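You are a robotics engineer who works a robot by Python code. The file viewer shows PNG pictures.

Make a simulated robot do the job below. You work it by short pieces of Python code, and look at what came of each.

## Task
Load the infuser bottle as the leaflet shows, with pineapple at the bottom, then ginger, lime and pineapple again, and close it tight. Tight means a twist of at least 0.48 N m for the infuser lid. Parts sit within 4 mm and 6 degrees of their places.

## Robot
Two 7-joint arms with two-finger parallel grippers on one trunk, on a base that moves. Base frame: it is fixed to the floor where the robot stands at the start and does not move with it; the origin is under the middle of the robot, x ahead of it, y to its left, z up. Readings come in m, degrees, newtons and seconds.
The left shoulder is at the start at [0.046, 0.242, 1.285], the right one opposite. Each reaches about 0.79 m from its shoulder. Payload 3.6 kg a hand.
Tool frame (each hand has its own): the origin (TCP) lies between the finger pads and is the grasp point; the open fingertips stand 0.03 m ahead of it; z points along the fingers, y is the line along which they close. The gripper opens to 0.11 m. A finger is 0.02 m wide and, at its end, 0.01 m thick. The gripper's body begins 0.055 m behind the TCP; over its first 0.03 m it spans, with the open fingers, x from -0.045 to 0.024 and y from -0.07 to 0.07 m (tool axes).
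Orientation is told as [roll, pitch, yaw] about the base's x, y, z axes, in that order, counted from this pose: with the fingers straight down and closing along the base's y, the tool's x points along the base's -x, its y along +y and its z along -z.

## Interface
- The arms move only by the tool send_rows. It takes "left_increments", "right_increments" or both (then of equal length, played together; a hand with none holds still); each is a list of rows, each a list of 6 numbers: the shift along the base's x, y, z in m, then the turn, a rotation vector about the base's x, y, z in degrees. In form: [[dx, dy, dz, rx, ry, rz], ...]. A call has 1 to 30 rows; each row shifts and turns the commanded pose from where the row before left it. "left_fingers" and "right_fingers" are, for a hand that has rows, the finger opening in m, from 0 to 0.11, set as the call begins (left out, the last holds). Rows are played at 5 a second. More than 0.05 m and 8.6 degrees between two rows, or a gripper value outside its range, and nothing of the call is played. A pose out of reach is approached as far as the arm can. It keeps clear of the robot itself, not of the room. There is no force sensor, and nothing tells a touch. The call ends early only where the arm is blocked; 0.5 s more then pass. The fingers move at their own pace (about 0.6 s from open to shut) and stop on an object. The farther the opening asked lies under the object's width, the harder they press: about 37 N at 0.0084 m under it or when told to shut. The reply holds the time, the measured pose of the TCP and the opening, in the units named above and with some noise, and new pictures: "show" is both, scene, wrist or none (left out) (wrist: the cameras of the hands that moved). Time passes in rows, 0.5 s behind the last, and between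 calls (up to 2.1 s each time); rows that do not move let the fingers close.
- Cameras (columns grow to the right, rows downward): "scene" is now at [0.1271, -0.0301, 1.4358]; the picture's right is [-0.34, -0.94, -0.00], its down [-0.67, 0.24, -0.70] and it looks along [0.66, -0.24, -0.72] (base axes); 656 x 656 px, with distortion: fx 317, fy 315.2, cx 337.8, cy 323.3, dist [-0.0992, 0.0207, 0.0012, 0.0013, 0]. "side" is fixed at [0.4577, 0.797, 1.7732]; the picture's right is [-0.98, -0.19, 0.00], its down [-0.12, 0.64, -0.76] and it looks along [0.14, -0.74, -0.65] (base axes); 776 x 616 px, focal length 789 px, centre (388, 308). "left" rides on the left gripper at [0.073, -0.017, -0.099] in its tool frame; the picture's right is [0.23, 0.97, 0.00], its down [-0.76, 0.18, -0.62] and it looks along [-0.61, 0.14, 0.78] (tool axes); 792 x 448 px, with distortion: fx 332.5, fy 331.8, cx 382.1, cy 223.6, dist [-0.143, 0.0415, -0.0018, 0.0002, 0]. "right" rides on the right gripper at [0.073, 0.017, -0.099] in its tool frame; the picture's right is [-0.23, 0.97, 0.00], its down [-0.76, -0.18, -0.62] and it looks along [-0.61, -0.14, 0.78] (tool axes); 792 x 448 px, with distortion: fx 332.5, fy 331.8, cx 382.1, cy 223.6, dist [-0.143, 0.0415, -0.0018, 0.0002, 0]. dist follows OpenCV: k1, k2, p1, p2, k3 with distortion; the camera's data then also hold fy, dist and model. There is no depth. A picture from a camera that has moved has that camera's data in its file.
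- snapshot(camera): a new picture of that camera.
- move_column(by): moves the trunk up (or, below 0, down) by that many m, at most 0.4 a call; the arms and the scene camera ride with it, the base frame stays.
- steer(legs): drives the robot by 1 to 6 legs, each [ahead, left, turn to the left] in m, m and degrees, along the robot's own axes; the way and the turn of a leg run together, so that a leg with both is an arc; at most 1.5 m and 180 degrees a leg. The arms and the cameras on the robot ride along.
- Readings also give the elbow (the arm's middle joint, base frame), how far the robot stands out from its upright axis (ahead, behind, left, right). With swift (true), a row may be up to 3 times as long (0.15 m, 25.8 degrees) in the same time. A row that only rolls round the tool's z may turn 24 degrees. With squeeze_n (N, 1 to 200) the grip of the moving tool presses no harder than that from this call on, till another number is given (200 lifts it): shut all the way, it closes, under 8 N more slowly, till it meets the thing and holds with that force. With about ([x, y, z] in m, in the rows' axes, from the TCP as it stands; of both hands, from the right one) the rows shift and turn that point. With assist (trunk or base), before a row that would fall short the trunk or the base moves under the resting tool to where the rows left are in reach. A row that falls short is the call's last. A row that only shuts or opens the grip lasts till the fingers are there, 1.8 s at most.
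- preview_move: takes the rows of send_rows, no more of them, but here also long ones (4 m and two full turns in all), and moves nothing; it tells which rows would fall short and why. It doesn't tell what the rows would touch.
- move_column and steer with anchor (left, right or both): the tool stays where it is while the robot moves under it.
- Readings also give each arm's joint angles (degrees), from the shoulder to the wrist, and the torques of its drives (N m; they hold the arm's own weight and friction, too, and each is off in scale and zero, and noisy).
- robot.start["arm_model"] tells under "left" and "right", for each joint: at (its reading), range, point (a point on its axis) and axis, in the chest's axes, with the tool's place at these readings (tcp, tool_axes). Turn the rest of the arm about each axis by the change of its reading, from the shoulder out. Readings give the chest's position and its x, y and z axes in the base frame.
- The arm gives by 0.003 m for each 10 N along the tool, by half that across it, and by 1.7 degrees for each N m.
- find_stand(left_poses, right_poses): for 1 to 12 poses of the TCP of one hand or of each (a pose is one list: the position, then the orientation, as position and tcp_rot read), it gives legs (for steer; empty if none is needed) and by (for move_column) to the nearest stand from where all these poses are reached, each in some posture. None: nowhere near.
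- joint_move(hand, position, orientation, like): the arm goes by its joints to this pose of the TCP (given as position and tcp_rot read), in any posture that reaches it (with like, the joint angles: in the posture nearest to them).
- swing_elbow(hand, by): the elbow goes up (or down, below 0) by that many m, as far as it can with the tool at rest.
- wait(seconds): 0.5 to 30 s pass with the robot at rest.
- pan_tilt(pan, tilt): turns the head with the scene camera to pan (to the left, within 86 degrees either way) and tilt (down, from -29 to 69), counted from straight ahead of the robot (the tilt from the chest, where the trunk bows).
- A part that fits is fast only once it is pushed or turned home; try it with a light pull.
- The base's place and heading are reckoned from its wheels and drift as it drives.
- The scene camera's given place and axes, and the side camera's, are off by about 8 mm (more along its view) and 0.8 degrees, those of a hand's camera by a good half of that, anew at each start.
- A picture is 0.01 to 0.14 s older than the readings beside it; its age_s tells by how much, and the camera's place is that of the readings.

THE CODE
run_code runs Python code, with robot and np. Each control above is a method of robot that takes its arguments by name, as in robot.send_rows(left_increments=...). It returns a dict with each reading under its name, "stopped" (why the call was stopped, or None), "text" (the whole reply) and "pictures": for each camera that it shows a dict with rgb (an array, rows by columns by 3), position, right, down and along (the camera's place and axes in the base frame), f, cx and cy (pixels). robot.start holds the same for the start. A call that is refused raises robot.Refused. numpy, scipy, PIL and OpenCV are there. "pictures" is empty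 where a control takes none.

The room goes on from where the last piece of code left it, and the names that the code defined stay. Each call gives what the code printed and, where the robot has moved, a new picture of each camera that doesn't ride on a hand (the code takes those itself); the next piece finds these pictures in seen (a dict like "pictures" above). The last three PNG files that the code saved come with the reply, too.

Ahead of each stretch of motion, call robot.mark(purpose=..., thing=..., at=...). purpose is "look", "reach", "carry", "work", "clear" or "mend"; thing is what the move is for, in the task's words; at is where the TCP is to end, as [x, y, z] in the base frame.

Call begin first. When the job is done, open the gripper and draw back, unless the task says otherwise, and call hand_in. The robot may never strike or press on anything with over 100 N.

Request:
begin()

```text
The code runs in /workdir/runs/start0.
clock: 0.0
left_position: [0.3483, -0.0254, 1.0772]
left_tcp_rot: [0.0, 0.0, 0.0]
left_opening: 0.11
left_joint angles: [100.7, 8.6, -99.6, 107.4, 122.6, -95.7, 126.9]
left_joint torques: [12.89, 2.0, 4.61, -1.21, -0.07, 0.11, 0.14]
left_elbow: [0.3571, 0.2619, 1.3167]
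right_position: [0.274, -0.3884, 1.1667]
right_tcp_rot: [0.0, 0.0, 0.1]
right_opening: 0.1099
right_joint angles: [21.0, 122.3, -17.5, 136.0, -90.0, 82.7, -171.8]
right_joint torques: [3.47, 9.72, 5.18, -1.9, -0.03, -0.11, 0.01]
right_elbow: [0.0306, -0.5118, 1.4448]
trunk travel left (down, up): [-0.4, 0.363]
robot x, y, heading: [-0.0001, 0.0032, 0.1]
stands out: [0.426, 0.27, 0.319, 0.589]
chest position: [0.0267, -0.0002, 1.2868]
chest axes: [[0.9973, 0.0, -0.0733], [0.0, 1.0, 0.0002], [0.0733, -0.0002, 0.9973]]
head pan, tilt: [-19.9, 45.8]
at 0 s; pictures: scene, side
```

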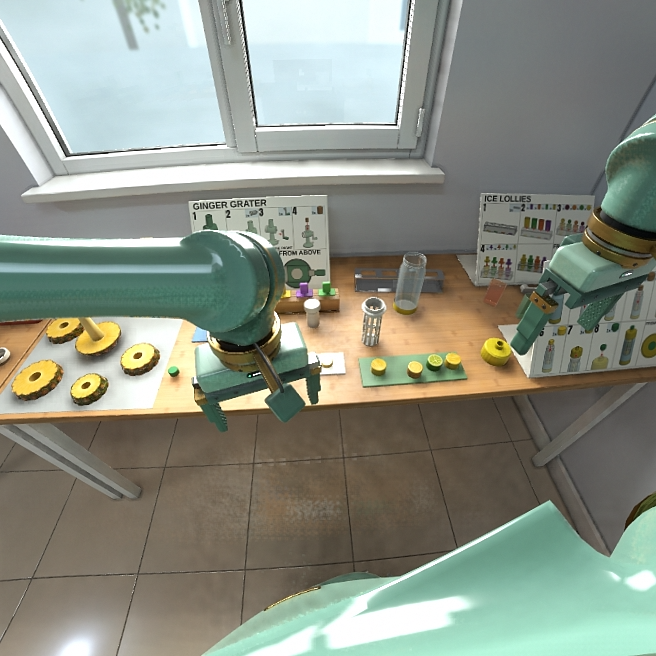

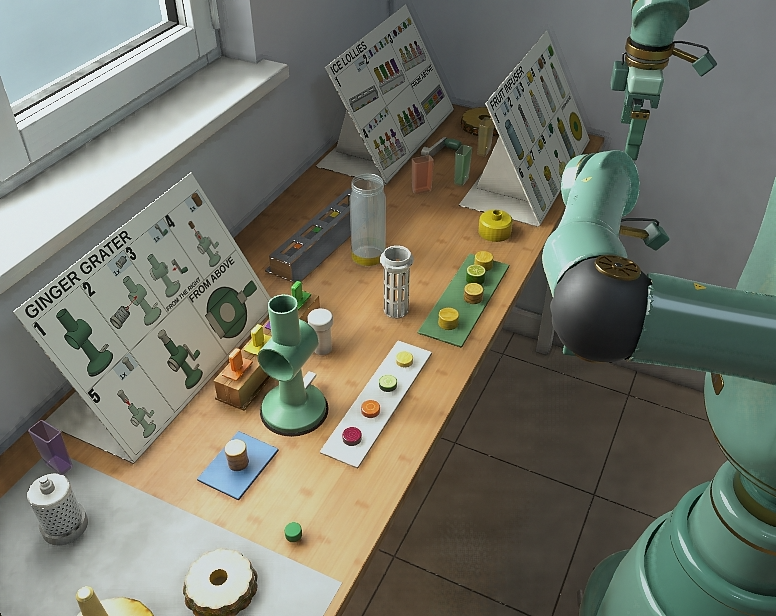

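```python
from PIL import Image
import cv2, json
print(robot.start.keys())
print(json.dumps(robot.start['arm_model'],default=lambda o:o.tolist()))
def sv(p,name,box=None,s=1):
    im=Image.fromarray(p['rgb'] if isinstance(p,dict) else p)
    if box: im=im.crop(box)
    if s!=1: im=im.resize((int(im.width*s),int(im.height*s)),Image.LANCZOS)
    im.save(name)
P0={}
for c in ['scene','side','left','right']:
    r=robot.snapshot(camera=c); P0[c]=r['pictures'][c]
    print(c,{k:v for k,v in P0[c].items() if k!='rgb'})
sv(P0['right'],'r.png',None,1.5); sv(P0['left'],'l.png',None,1.5); sv(P0['side'],'s.png',(320,20,620,360),3.5)
```

```text
dict_keys(['stopped', 'text', 'clock', 'left_position', 'left_tcp_rot', 'left_opening', 'left_joint angles', 'left_joint torques', 'left_elbow', 'right_position', 'right_tcp_rot', 'right_opening', 'right_joint angles', 'right_joint torques', 'right_elbow', 'trunk travel left (down, up)', 'robot x, y, heading', 'stands out', 'chest position', 'chest axes', 'head pan, tilt', 'pictures', 'arm_model'])
{"left": {"at": [100.74, 8.61, -99.6, 107.38, 122.6, -95.72, 126.88], "range": [[-66.0, 170.0], [-23.0, 147.0], [-147.0, 147.0], [2.0, 144.0], [-164.0, 164.0], [-164.0, 164.0], [-172.0, 172.0]], "point": [[0.0195, 0.1739, 0.0002], [0.0195, 0.242, 0.0002], [0.1104, 0.256, 0.0175], [0.3277, 0.2602, 0.0538], [0.345, 0.166, 0.0407], [0.3211, -0.0249, 0.0045], [0.3252, -0.0249, -0.0504]], "axis": [[0.0, -1.0, 0.0002], [-0.1867, 0.0002, 0.9824], [-0.9713, -0.1497, -0.1846], [0.1596, 0.1647, -0.9733], [0.1221, 0.9751, 0.185], [-0.728, 0.5191, 0.4478], [-0.0736, -0.0001, 0.9973]], "slides": [false, false, false, false, false, false, false], "tcp": [0.3351, -0.0249, -0.185], "tool_axes": [[-0.9973, -0.0008, -0.0736], [-0.0008, 1.0, 0.0], [0.0736, 0.0001,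 -0.9973]]}, "right": {"at": [20.96, 122.28, -17.53, 136.01, -90.0, 82.65, -171.77], "range": [[-66.0, 170.0], [-23.0, 147.0], [-147.0, 147.0], [2.0, 144.0], [-164.0, 164.0], [-164.0, 164.0], [-172.0, 172.0]], "point": [[0.0195, -0.1734, 0.0003], [0.0195, -0.2415, 0.0003], [0.0016, -0.3206, 0.047], [-0.0115, -0.5099, 0.1589], [0.0807, -0.4846, 0.1448], [0.2411, -0.3874, 0.0886], [0.2452, -0.3874, 0.0337]], "axis": [[0.0, -1.0, 0.0002], [-0.9337, -0.0001, -0.3581], [-0.1912, -0.8453, 0.4988], [-0.0074, 0.5094, 0.8605], [0.8193, 0.4965, -0.2869], [-0.0867, 0.8569, -0.5081], [0.0733, -0.0003, -0.9973]], "slides": [false, false, false, false, false, false, false], "tcp": [0.2551, -0.3875, -0.1009], "tool_axes": [[-0.9973, 0.0003, -0.0733], [0.0003, 1.0, -0.0002], [0.0733, -0.0003, -0.9973]]}}
scene {'position': array([ 0.1271, -0.0301,  1.4358]), 'right': array([-3.396e-01, -9.406e-01, -1.000e-04]), 'down': array([-0.6745,  0.2436, -0.6969]), 'along': array([ 0.6555, -0.2366, -0.7171]), 'f': 317.0, 'cx': 337.8, 'cy': 323.3, 'fy': 315.2, 'dist': array([-0.0992,  0.0207,  0.0012,  0.0013,  0.    ]), 'model': 'radial', 'age_s': 0.021}
side {'position': array([0.4577, 0.797 , 1.7732]), 'right': array([-0.9827, -0.1853,  0.    ]), 'down': array([-0.121 ,  0.6419, -0.7572]), 'along': array([ 0.1403, -0.7441, -0.6532]), 'f': 789.2, 'cx': 388.0, 'cy': 308.0, 'age_s': 0.021}
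left {'position': array([ 0.2748, -0.0417,  1.1736]), 'right': array([-2.300e-01,  9.732e-01,  8.000e-04]), 'down': array([0.7613, 0.1793, 0.6231]), 'along': array([ 0.6063,  0.1439, -0.7822]), 'f': 332.5, 'cx': 382.1, 'cy': 223.6, 'fy': 331.8, 'dist': array([-0.143 ,  0.0415, -0.0018,  0.0002,  0.    ]), 'model': 'radial', 'age_s': 0.026}
right {'position': array([ 0.2004, -0.371 ,  1.265 ]), 'right': array([ 2.275e-01,  9.738e-01, -1.000e-04]), 'down': array([ 0.7618, -0.178 ,  0.6228]), 'along': array([ 0.6064, -0.1418, -0.7824]), 'f': 332.5, 'cx': 382.1, 'cy': 223.6, 'fy': 331.8, 'dist': array([-0.143 ,  0.0415, -0.0018,  0.0002,  0.    ]), 'model': 'radial', 'age_s': 0.032}
at 0 s; pictures: r.png, l.png, s.png
```

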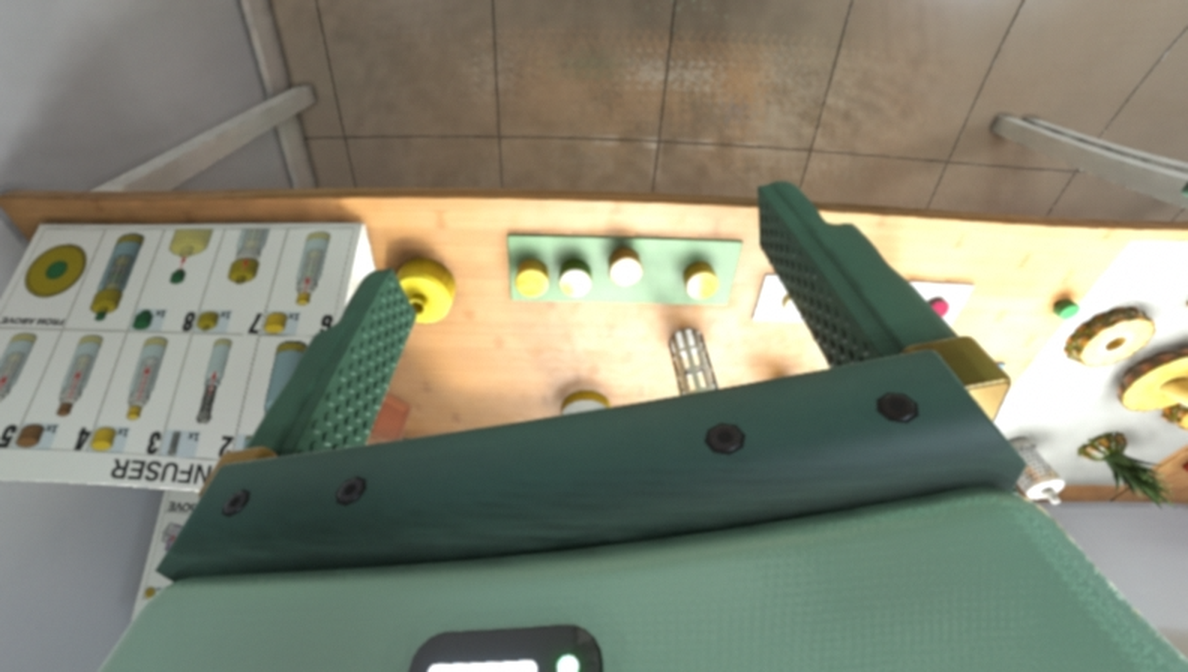

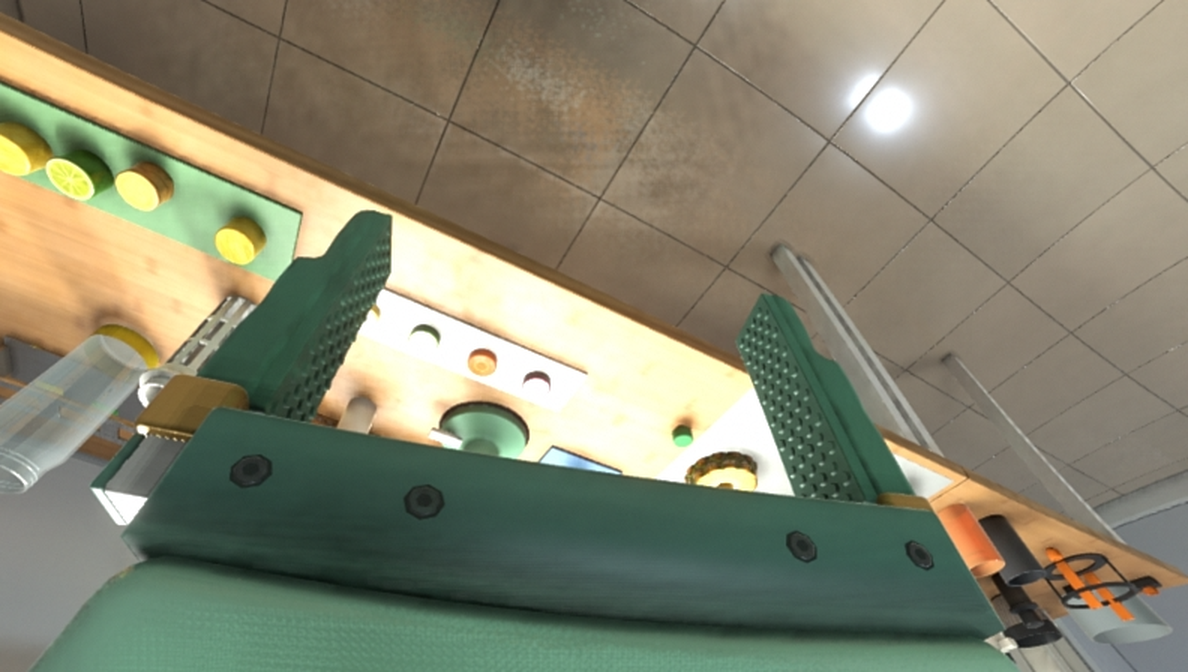

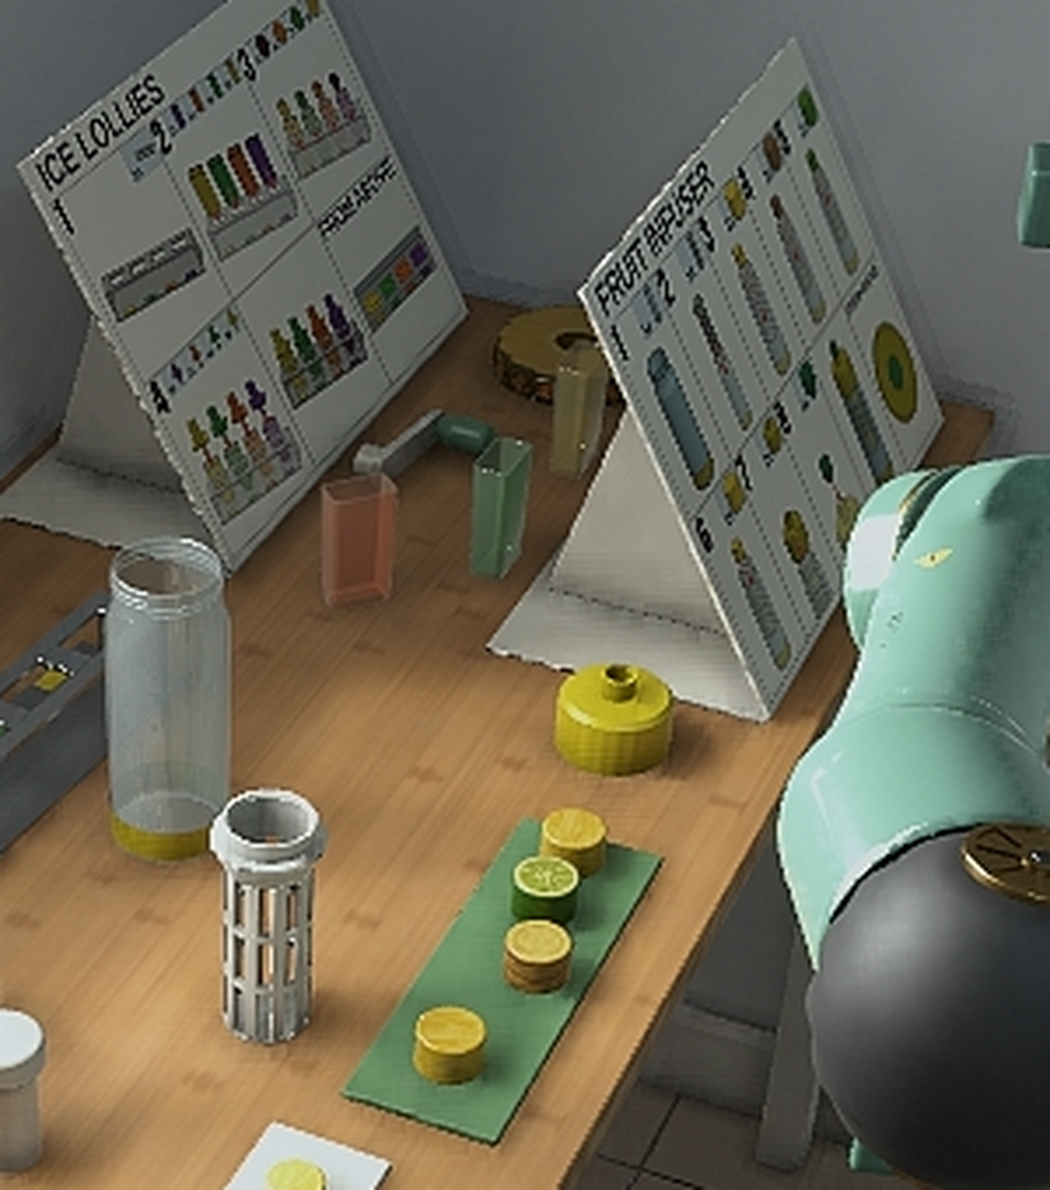

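```python
def avg(c,n=6):
    ps=[robot.snapshot(camera=c)['pictures'][c] for i in range(n)]
    p=dict(ps[-1]); p['rgb']=np.mean([q['rgb'].astype(float) for q in ps],0).round().astype(np.uint8); return p
for c in ['scene','side','left','right']: P0[c]=avg(c)
a=P0['right']['rgb']
sv(np.ascontiguousarray(a[130:345,0:270][::-1,::-1]),'r.png',None,5)
sv(P0['scene'],'sc.png',(340,230,656,420),4.5)
sv(P0['scene'],'sc2.png',(100,280,380,440),4.5)
```

```text
at 0 s; pictures: r.png, sc.png, sc2.png
```

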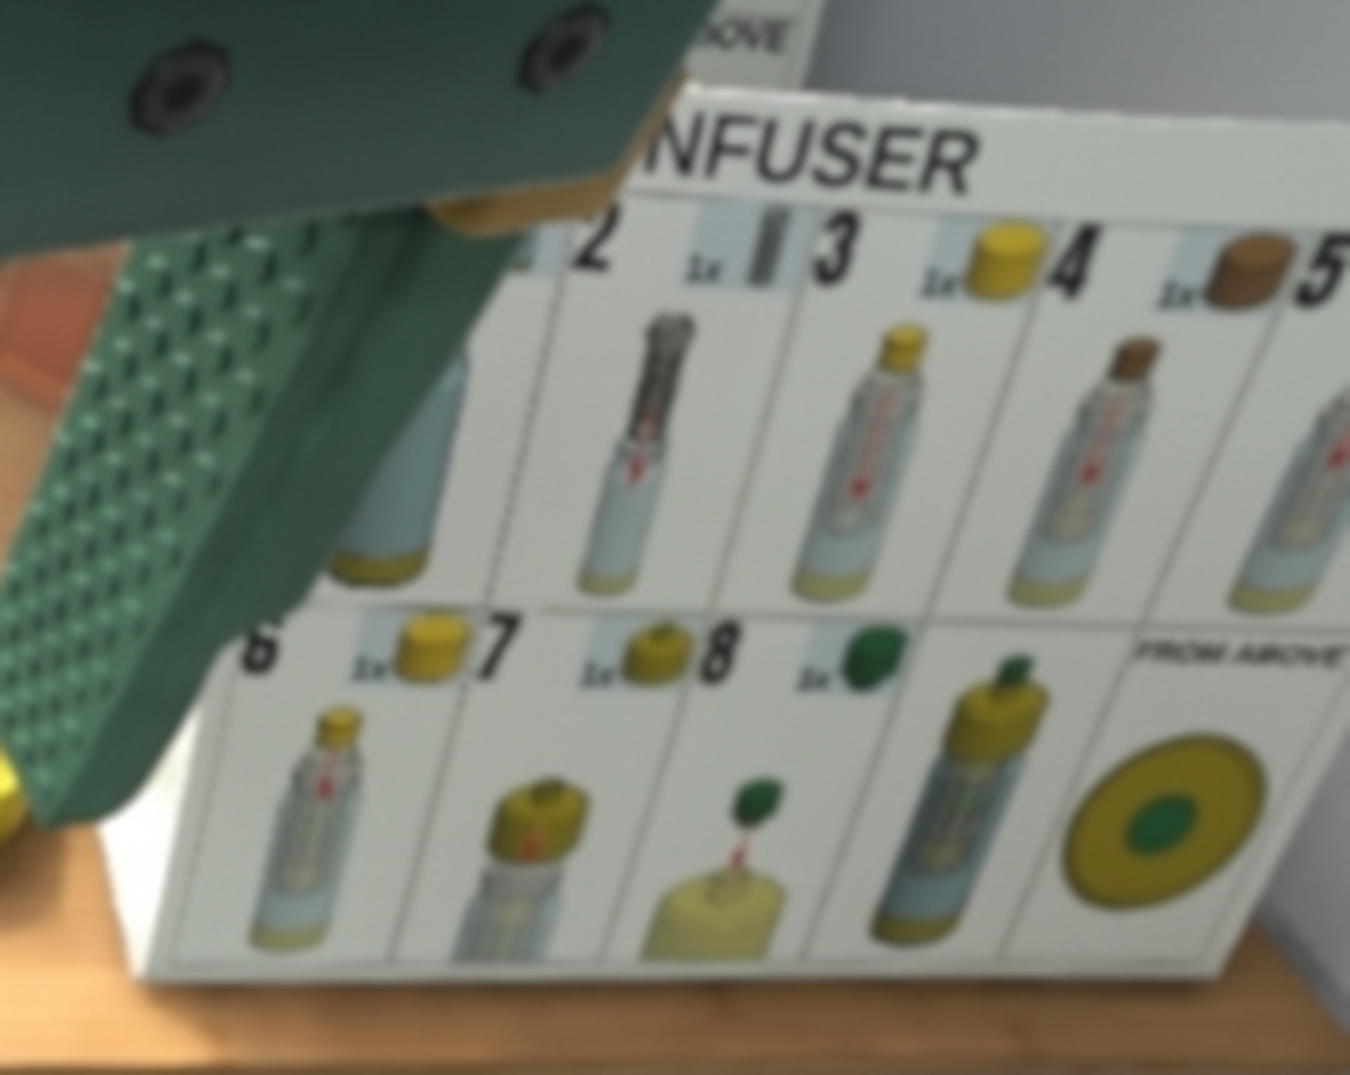

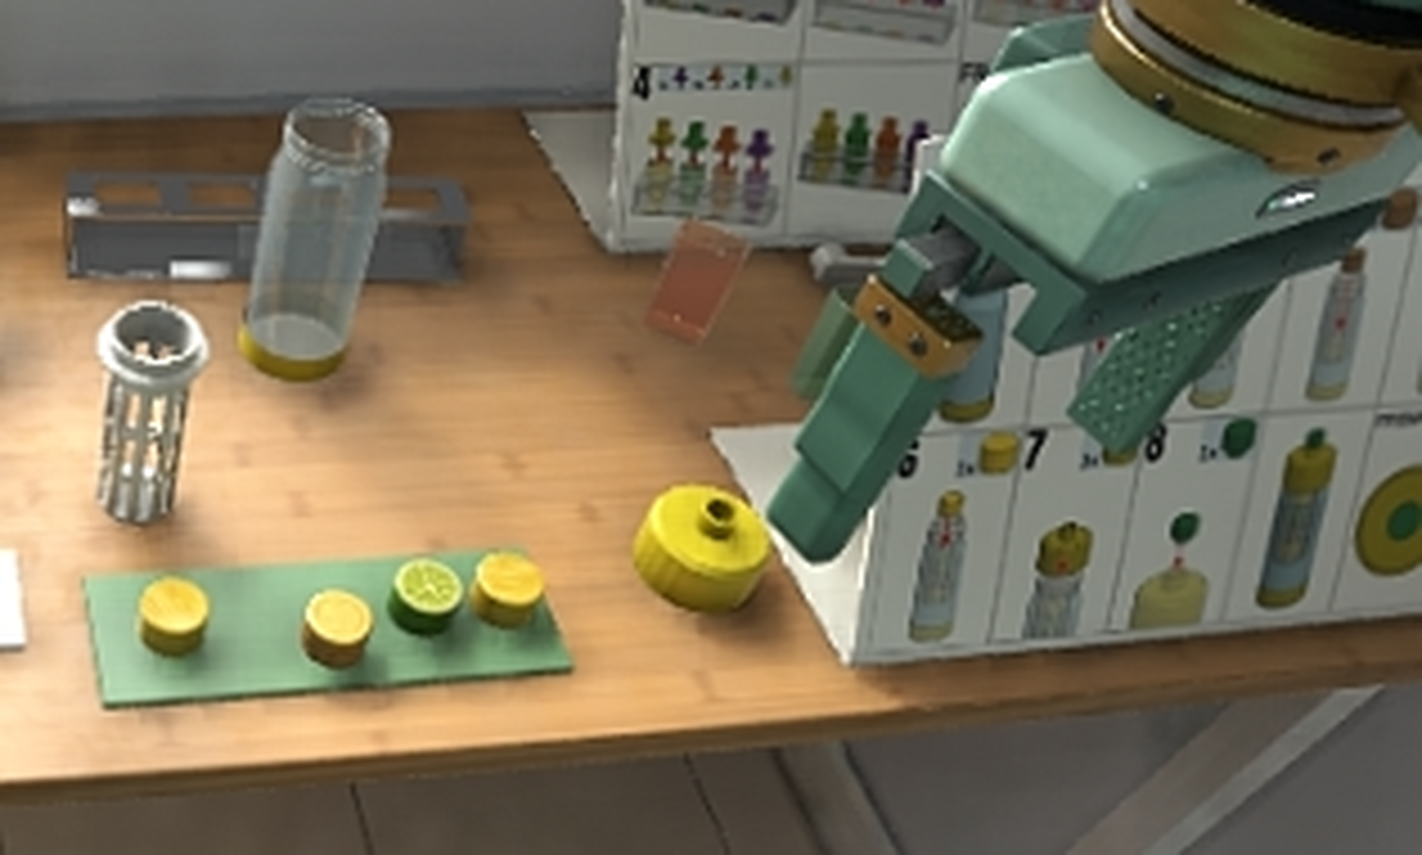

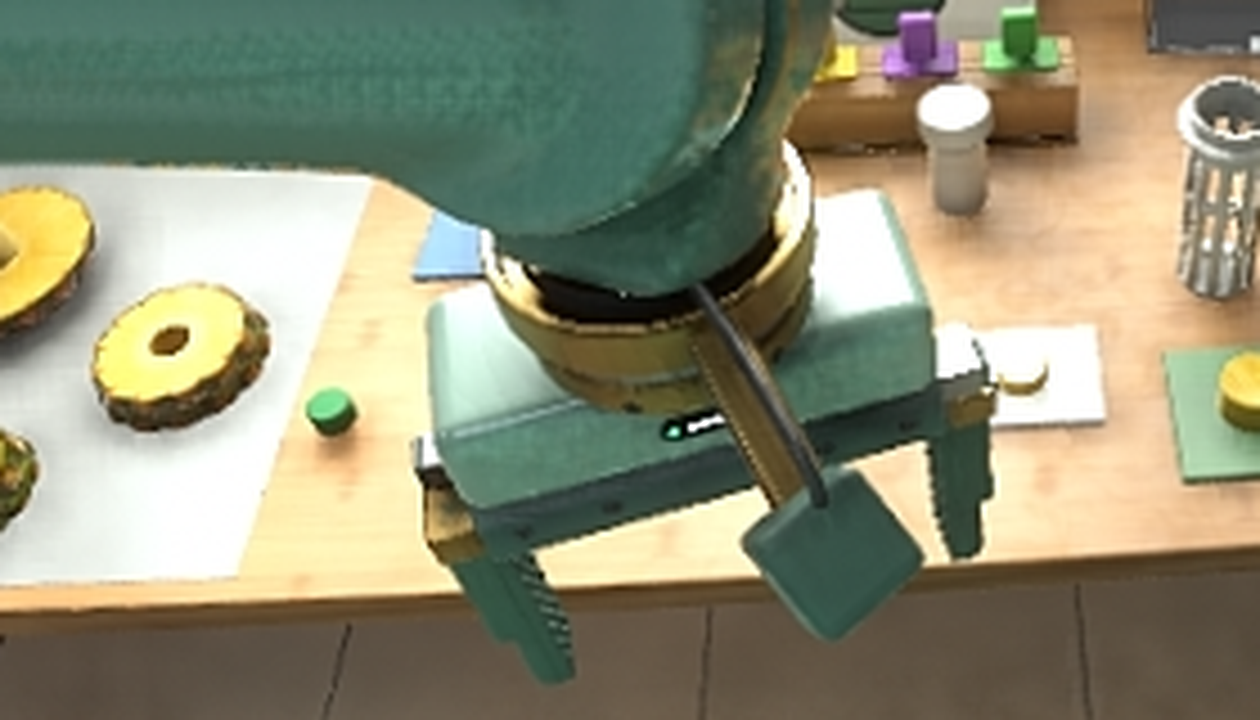

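```python
from scipy.spatial.transform import Rotation as Rot
from scipy.optimize import least_squares
from PIL import ImageDraw
np.set_printoptions(precision=4,suppress=True,linewidth=160)
def Kd(p):
    K=np.array([[p['f'],0,p['cx']],[0,p.get('fy',p['f']),p['cy']],[0,0,1.]]); d=np.array(p.get('dist',np.zeros(5)),float); return K,d
def Rc(p): return np.array([p['right'],p['down'],p['along']],float)
def proj(p,X):
    X=np.atleast_2d(np.array(X,float)); c=(X-p['position'])@Rc(p).T
    K,d=Kd(p); x=c[:,0]/c[:,2]; y=c[:,1]/c[:,2]; r2=x*x+y*y
    k=1+d[0]*r2+d[1]*r2**2+d[4]*r2**3
    xd=x*k+2*d[2]*x*y+d[3]*(r2+2*x*x); yd=y*k+d[2]*(r2+2*y*y)+2*d[3]*x*y
    return np.stack([K[0,0]*xd+K[0,2],K[1,1]*yd+K[1,2]],1)
def ray(p,uv):
    K,d=Kd(p)
    n=cv2.undistortPointsIter(np.array(uv,float).reshape(1,1,2),K,d,None,None,(cv2.TERM_CRITERIA_COUNT|cv2.TERM_CRITERIA_EPS,100,1e-10)).ravel()
    v=Rc(p).T@np.array([n[0],n[1],1]); return v/np.linalg.norm(v)
def onz(p,uv,z):
    v=ray(p,uv); return p['position']+v*(z-p['position'][2])/v[2]
def tri(obs):
    A=np.zeros((3,3));b=np.zeros(3)
    for p,uv in obs:
        v=ray(p,uv); M=np.eye(3)-np.outer(v,v); A+=M; b+=M@p['position']
    X=np.linalg.solve(A,b)
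    return X,[np.round(proj(p,X)[0]-uv,1).tolist() for p,uv in obs]
def zoom(p,name,box,s,marks=None,curves=None,step=10):
    rgb=p['rgb'] if isinstance(p,dict) else p
    im=Image.fromarray(rgb).crop(box); im=im.resize((im.width*s,im.height*s),Image.BICUBIC)
    d=ImageDraw.Draw(im)
    f=lambda u,v:((u-box[0]+.5)*s,(v-box[1]+.5)*s)
    for u in range((box[0]+step-1)//step*step,box[2],step):
        x=f(u,0)[0]; d.line([(x,0),(x,8)],fill=(255,0,0)); d.text((x+2,8),str(u),fill=(255,0,0))
    for v in range((box[1]+step-1)//step*step,box[3],step):
        y=f(0,v)[1]; d.line([(0,y),(8,y)],fill=(255,0,0)); d.text((10,y-5),str(v),fill=(255,0,0))
    for m in (marks if marks is not None else []):
        x,y=f(*m); d.line([(x-5,y),(x+5,y)],fill=(255,0,255)); d.line([(x,y-5),(x,y+5)],fill=(255,0,255))
    for c in (curves or []):
        for m in c:
            x,y=f(*m); d.ellipse([x-1,y-1,x+1,y+1],fill=(255,0,0))
    im.save(name)
zoom(P0['side'],'a.png',(340,160,530,350),7)
zoom(P0['scene'],'b.png',(350,240,520,400),8)
zoom(P0['left'],'c.png',(0,50,220,340),5)
```

```text
at 0 s; pictures: a.png, b.png, c.png
```

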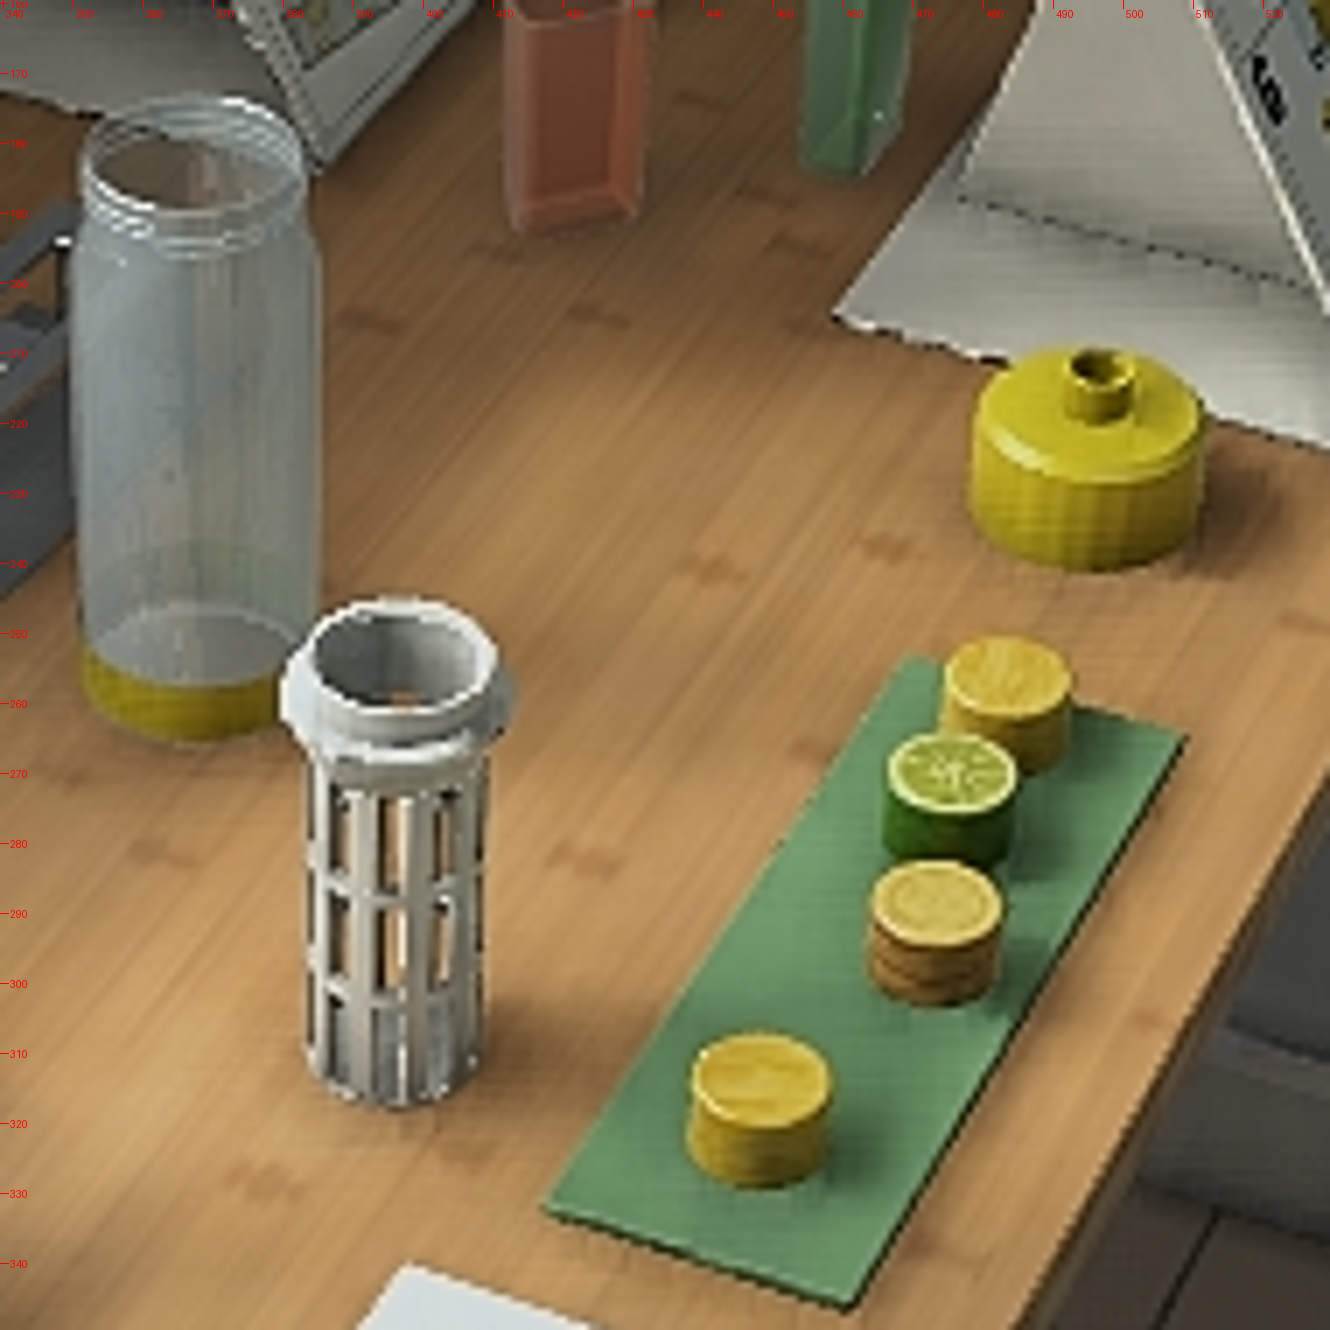

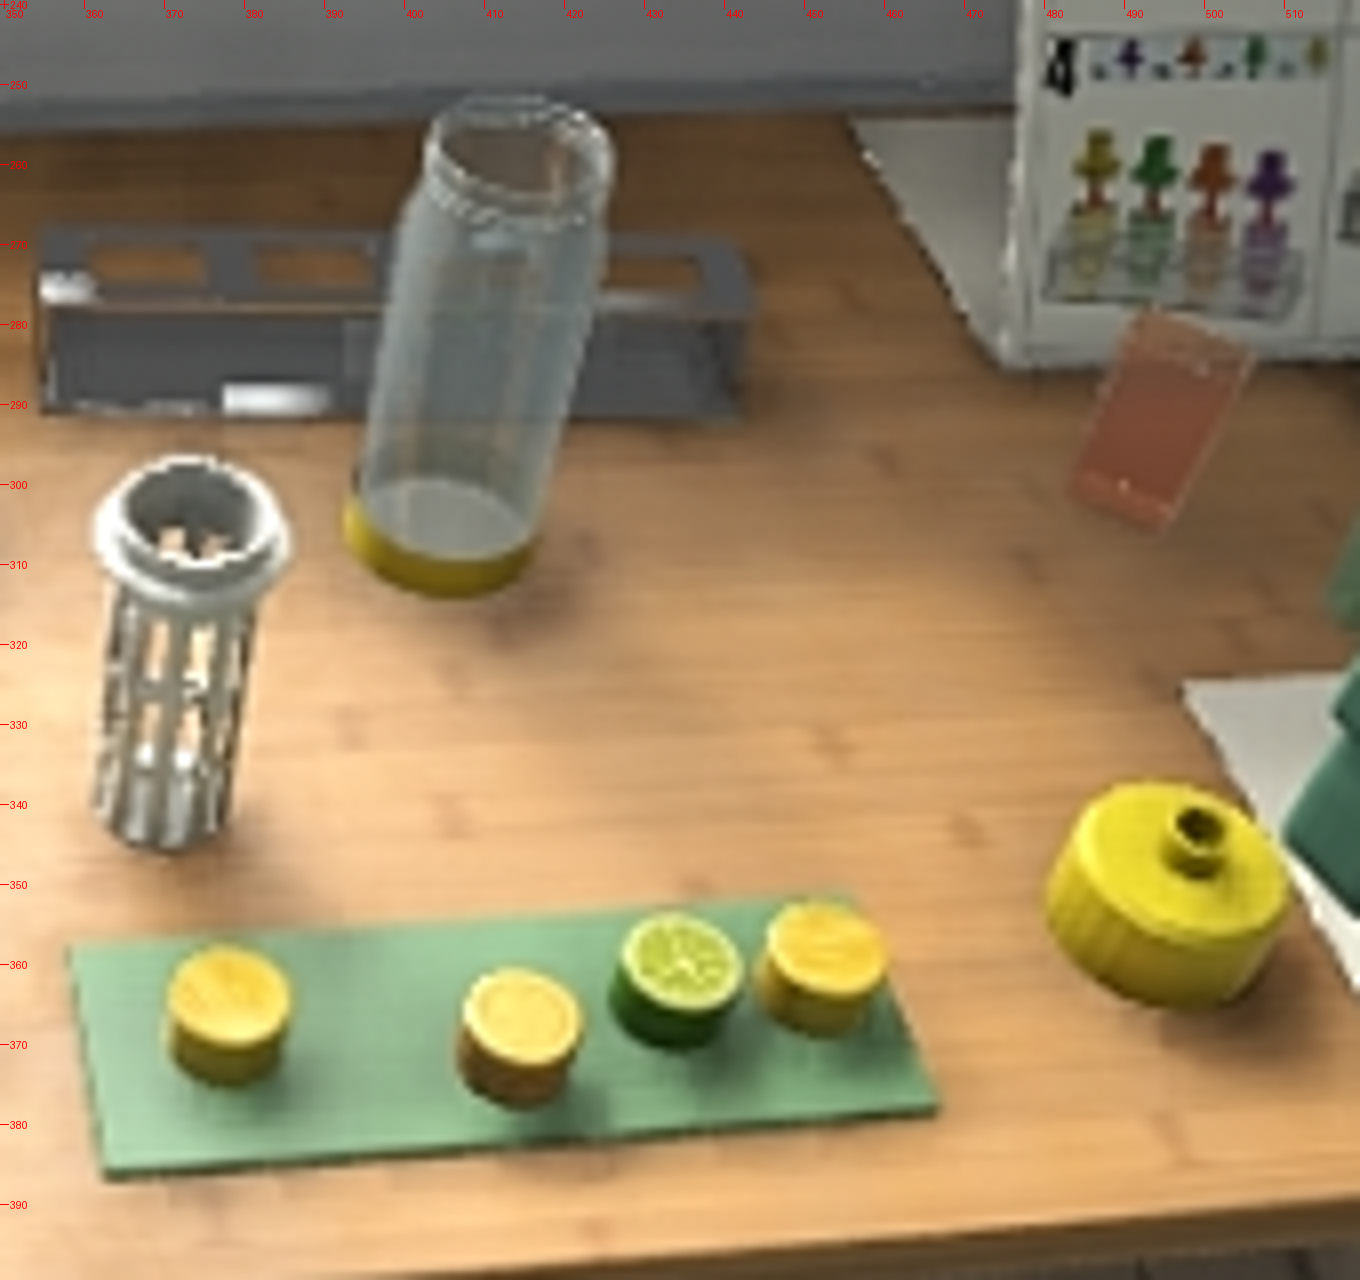

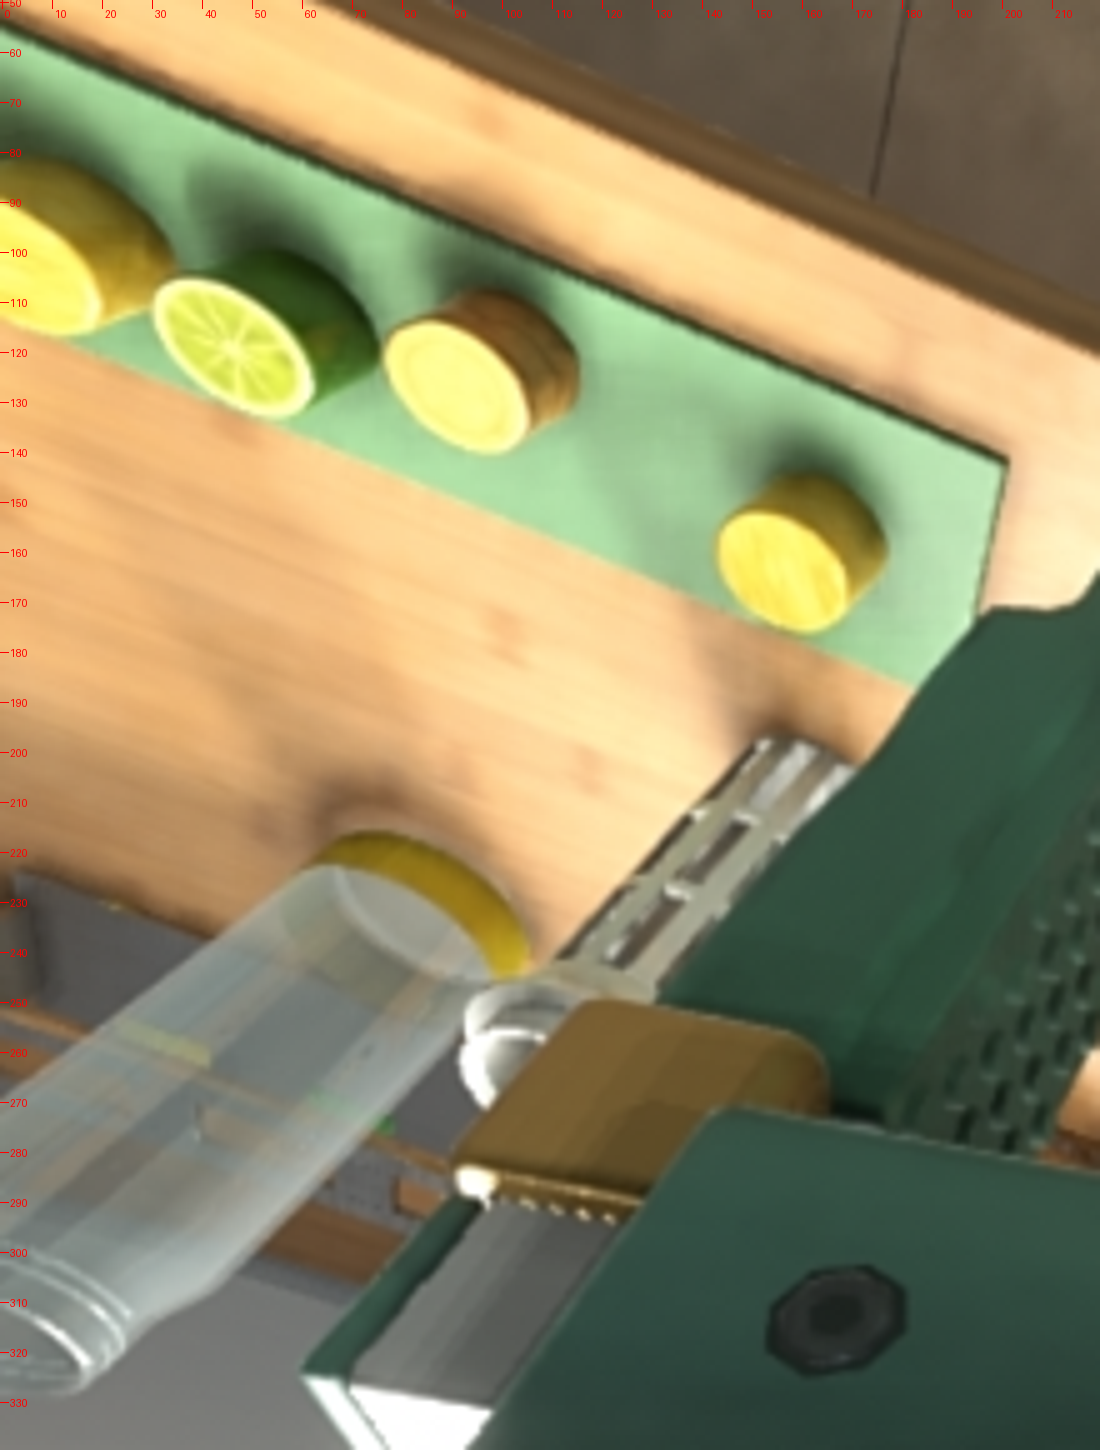

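```python
zoom(P0['right'],'a.png',(250,130,550,290),5)
zoom(P0['side'],'b.png',(270,505,320,555),12)
zoom(P0['left'],'c.png',(240,180,480,320),5)
def px(box,s,x,y): return np.array([box[0]+x/s-.5,box[1]+y/s-.5])
S=lambda x,y:px((340,160),7,x,y); C=lambda x,y:px((350,240),8,x,y); L=lambda x,y:px((0,50),5,x,y)
pts={'pine1':dict(side=S(762,1079),scene=C(229,994),left=L(782,572)),
'ginger':dict(side=S(938,903),scene=C(522,1016),left=L(457,386)),
'lime':dict(side=S(952,773),scene=C(681,961),left=L(233,348)),
'pine2':dict(side=S(1008,678),scene=C(826,947)),
'basket_top':dict(side=S(400,655),scene=C(190,512)),
'bottle_top':dict(side=S(194,157),scene=C(520,148)),
'spout':dict(side=S(1099,368),scene=C(1198,826)),
'bd_nl':dict(side=S(851,1303),scene=C(105,1169),left=L(1007,462)),
'bd_fl':dict(side=S(543,1205),scene=C(67,948)),
'bd_nr':dict(side=S(1186,737),scene=C(938,1102)),
'leafcorner':dict(side=S(833,316),scene=C(1181,684)),
}
for k,o in pts.items(): print(k,*tri([(P0[c],uv) for c,uv in o.items()]))
```

```text
pine1 [ 0.5422 -0.2921  0.8052] [[4.1, 7.2], [2.1, -2.2], [-2.3, 6.5]]
ginger [ 0.5045 -0.3744  0.8037] [[3.8, 7.2], [1.9, -2.3], [-3.4, 6.4]]
lime [ 0.5074 -0.4348  0.8013] [[3.3, 7.3], [1.9, -2.3], [-3.9, 6.1]]
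pine2 [ 0.4975 -0.4783  0.8095] [[2.7, 5.0], [1.1, -4.3]]
basket_top [ 0.6472 -0.3138  0.9182] [[2.3, 5.4], [1.2, -4.1]]
bottle_top [ 0.7353 -0.4729  0.9596] [[1.3, 4.9], [1.3, -3.4]]
spout [ 0.4851 -0.6107  0.8293] [[2.2, 5.0], [1.4, -4.2]]
bd_nl [ 0.5096 -0.2368  0.7826] [[4.8, 6.8], [1.7, -2.3], [-2.5, 6.5]]
bd_fl [ 0.5962 -0.2578  0.7872] [[3.3, 5.1], [1.0, -4.2]]
bd_nr [ 0.4451 -0.4921  0.7861] [[2.8, 4.5], [0.9, -4.2]]
leafcorner [ 0.574  -0.7007  0.7782] [[1.9, 4.9], [1.4, -3.8]]
at 0 s; pictures: a.png, b.png, c.png
```

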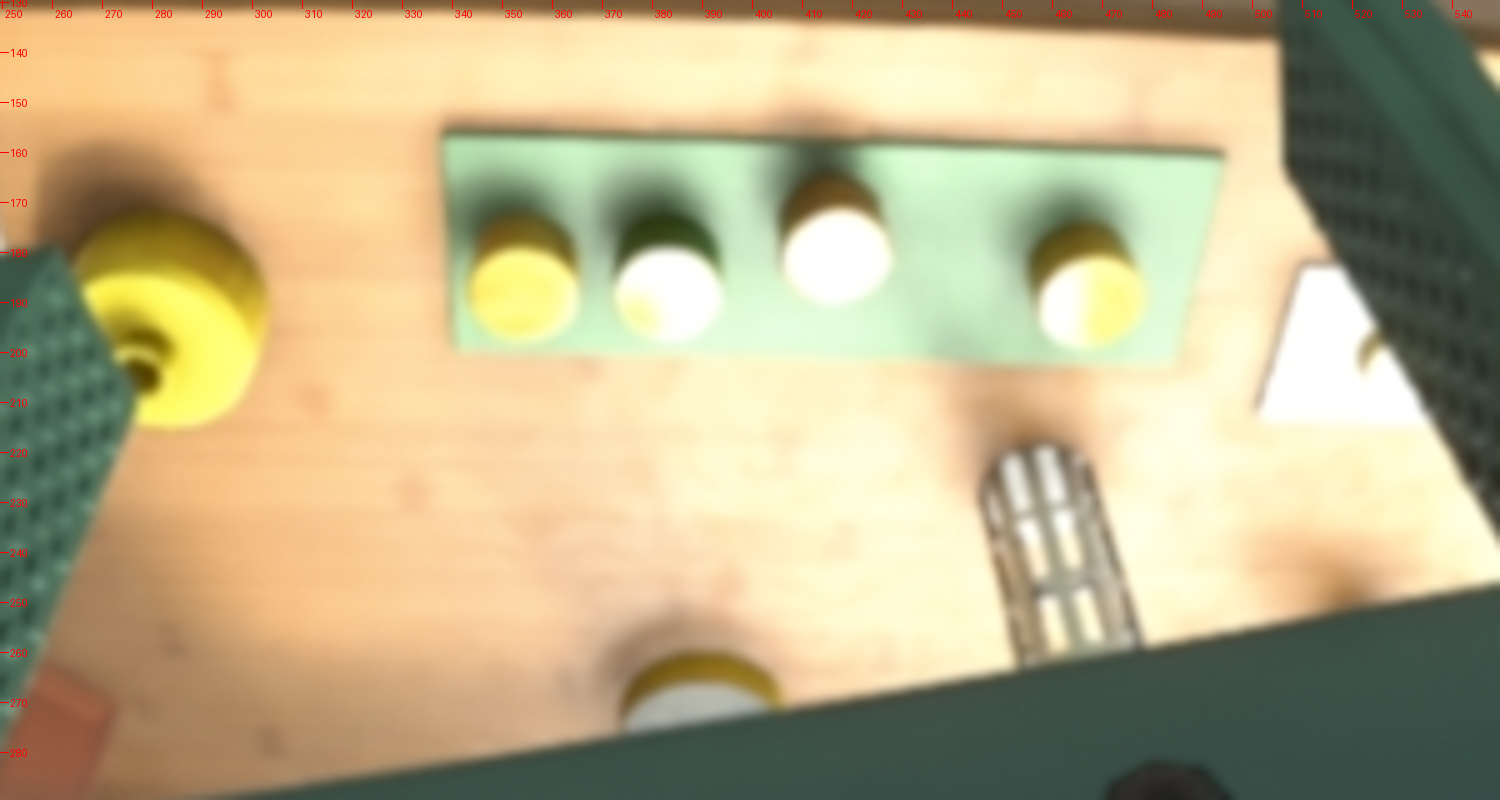

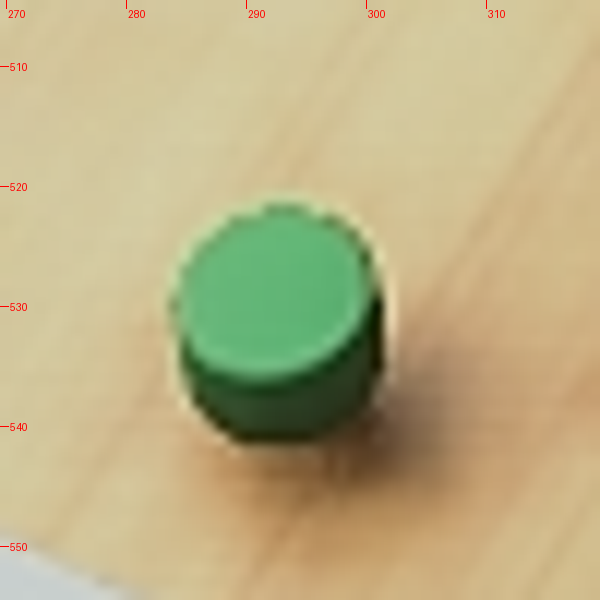

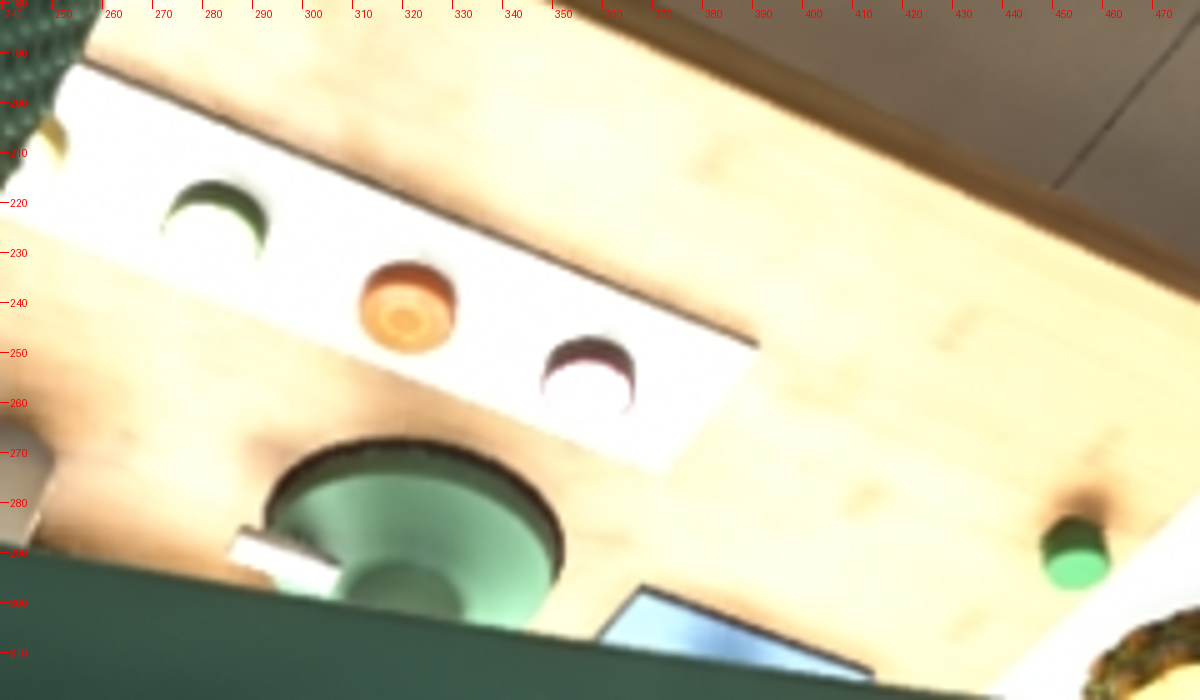

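```python
Rr=lambda x,y:px((250,130),5,x,y); L2=lambda x,y:px((240,180),5,x,y); C2=lambda x,y:px((100,280),4.5,x,y)
pts['pine1']['right']=Rr(1092,302); pts['ginger']['right']=Rr(837,257); pts['lime']['right']=Rr(668,295); pts['pine2']['right']=Rr(524,294)
pts['bd_nl']['right']=Rr(1225,157); pts['bd_fl']['right']=Rr(1176,367); pts['bd_nr']['right']=Rr(441,135); pts['spout']['right']=Rr(137,375)
pts['cap']=dict(side=px((270,505),12,275,291),scene=C2(330,406),left=L2(1077,569),right=np.array([1066/1.5-.5,311/1.5-.5]))
pts['wb_nr']=dict(scene=C2(1104,420),left=L2(80,63),right=Rr(1301,264))
pts['wb_fr']=dict(scene=C2(1094,326),right=Rr(1256,420),side=S(408,1265))
pts['blue_nl']=dict(scene=C2(414,277),left=L2(874,677))
zoom(P0['side'],'a.png',(185,330,445,510),5)
def adj(p,x):
    q=dict(p); R=Rot.from_rotvec(x[3:6]).as_matrix()
    q['position']=p['position']+x[:3]
    for k in ['right','down','along']: q[k]=R@p[k]
    return q
cams=['scene','side','left','right']
def BA(pts):
    names=list(pts); X0=np.array([tri([(P0[c],uv) for c,uv in pts[k].items()])[0] for k in names])
    def res(x):
        r=[];Q={c:adj(P0[c],x[6*i:6*i+6]) for i,c in enumerate(cams)}; X=x[24:].reshape(-1,3)
        for k,Xk in zip(names,X):
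            for c,uv in pts[k].items(): r+=list((proj(Q[c],Xk)[0]-uv)/0.4)
        for i,c in enumerate(cams):
            s=(0.006,0.6) if i<2 else (0.003,0.35)
            r+=list(x[6*i:6*i+3]/s[0])+list(x[6*i+3:6*i+6]/np.radians(s[1]))
        Z=dict(zip(names,X))
        for g in [['bd_nl','bd_fl','bd_nr'],['pine1','pine2','lime','ginger']]:
            m=np.mean([Z[k][2] for k in g]); r+=[(Z[k][2]-m)/0.0005 for k in g]
        return np.array(r)
    s=least_squares(res,np.r_[np.zeros(24),X0.ravel()],loss='soft_l1')
    Q={c:adj(P0[c],s.x[6*i:6*i+6]) for i,c in enumerate(cams)}
    Z=dict(zip(names,s.x[24:].reshape(-1,3)))
    for i,c in enumerate(cams): print(c,s.x[6*i:6*i+3],np.degrees(s.x[6*i+3:6*i+6]))
    for k in names: print(k,Z[k],{c:np.round(proj(Q[c],Z[k])[0]-uv,1).tolist() for c,uv in pts[k].items()})
    return Q,Z,s.x[:24].reshape(4,6)
Q0,Z,dX=BA(pts)
```

```text
scene [ 0.0006 -0.0053 -0.0066] [-0.2004  0.2509 -0.2976]
side [-0.0028  0.0107 -0.0017] [ 0.445   0.3677 -0.2403]
left [-0.0008 -0.0018  0.001 ] [-0.0208  0.3866  0.1787]
right [0.0013 0.0014 0.0006] [ 0.146  -0.4644 -0.4992]
pine1 [ 0.5389 -0.2977  0.7898] {'side': [-0.0, 0.1], 'scene': [0.3, 0.1], 'left': [0.1, 0.0], 'right': [-0.0, 0.1]}
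ginger [ 0.5001 -0.3801  0.7898] {'side': [-0.0, -0.0], 'scene': [0.1, -0.1], 'left': [0.0, 0.0], 'right': [0.0, -0.1]}
lime [ 0.5018 -0.4387  0.7897] {'side': [0.1, -0.0], 'scene': [-0.1, -0.2], 'left': [0.1, -0.1], 'right': [-0.0, 0.0]}
pine2 [ 0.4899 -0.4861  0.7897] {'side': [0.2, 0.0], 'scene': [-0.1, -0.1], 'right': [-0.0, 0.1]}
basket_top [ 0.6424 -0.3207  0.8998] {'side': [0.1, 0.1], 'scene': [0.1, -0.2]}
bottle_top [ 0.729  -0.4792  0.9429] {'side': [-0.0, -0.1], 'scene': [-0.1, 0.1]}
spout [ 0.4763 -0.6186  0.8107] {'side': [0.1, 0.1], 'scene': [0.1, 0.1], 'right': [0.0, 0.2]}
bd_nl [ 0.5072 -0.243   0.7643] {'side': [-0.0, 0.1], 'scene': [0.1, 0.3], 'left': [-0.4, 0.4], 'right': [0.2, -0.2]}
bd_fl [ 0.5923 -0.2651  0.7645] {'side': [-0.1, 0.0], 'scene': [-0.2, -0.3], 'right': [-0.2, -0.4]}
bd_nr [ 0.4372 -0.5013  0.7644] {'side': [-0.1, -0.2], 'scene': [-0.2, 0.3], 'right': [-0.0, -0.0]}
leafcorner [ 0.5654 -0.7089  0.7593] {'side': [0.0, 0.0], 'scene': [0.0, -0.0]}
cap [0.7023 0.1978 0.7812] {'side': [0.1, 0.1], 'scene': [0.3, 0.0], 'left': [0.3, 0.0], 'right': [-0.1, 0.3]}
wb_nr [ 0.6323 -0.191   0.6774] {'scene': [-17.9, 0.1], 'left': [-0.1, -1.9], 'right': [0.0, 4.9]}
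wb_fr [ 0.6241 -0.2351  0.7653] {'scene': [0.2, -0.2], 'right': [0.1, -0.6], 'side': [-0.2, -0.2]}
blue_nl [0.8098 0.154  0.7591] {'scene': [-0.0, 0.1], 'left': [-0.0, 0.0]}
at 0 s; pictures: a.png
```

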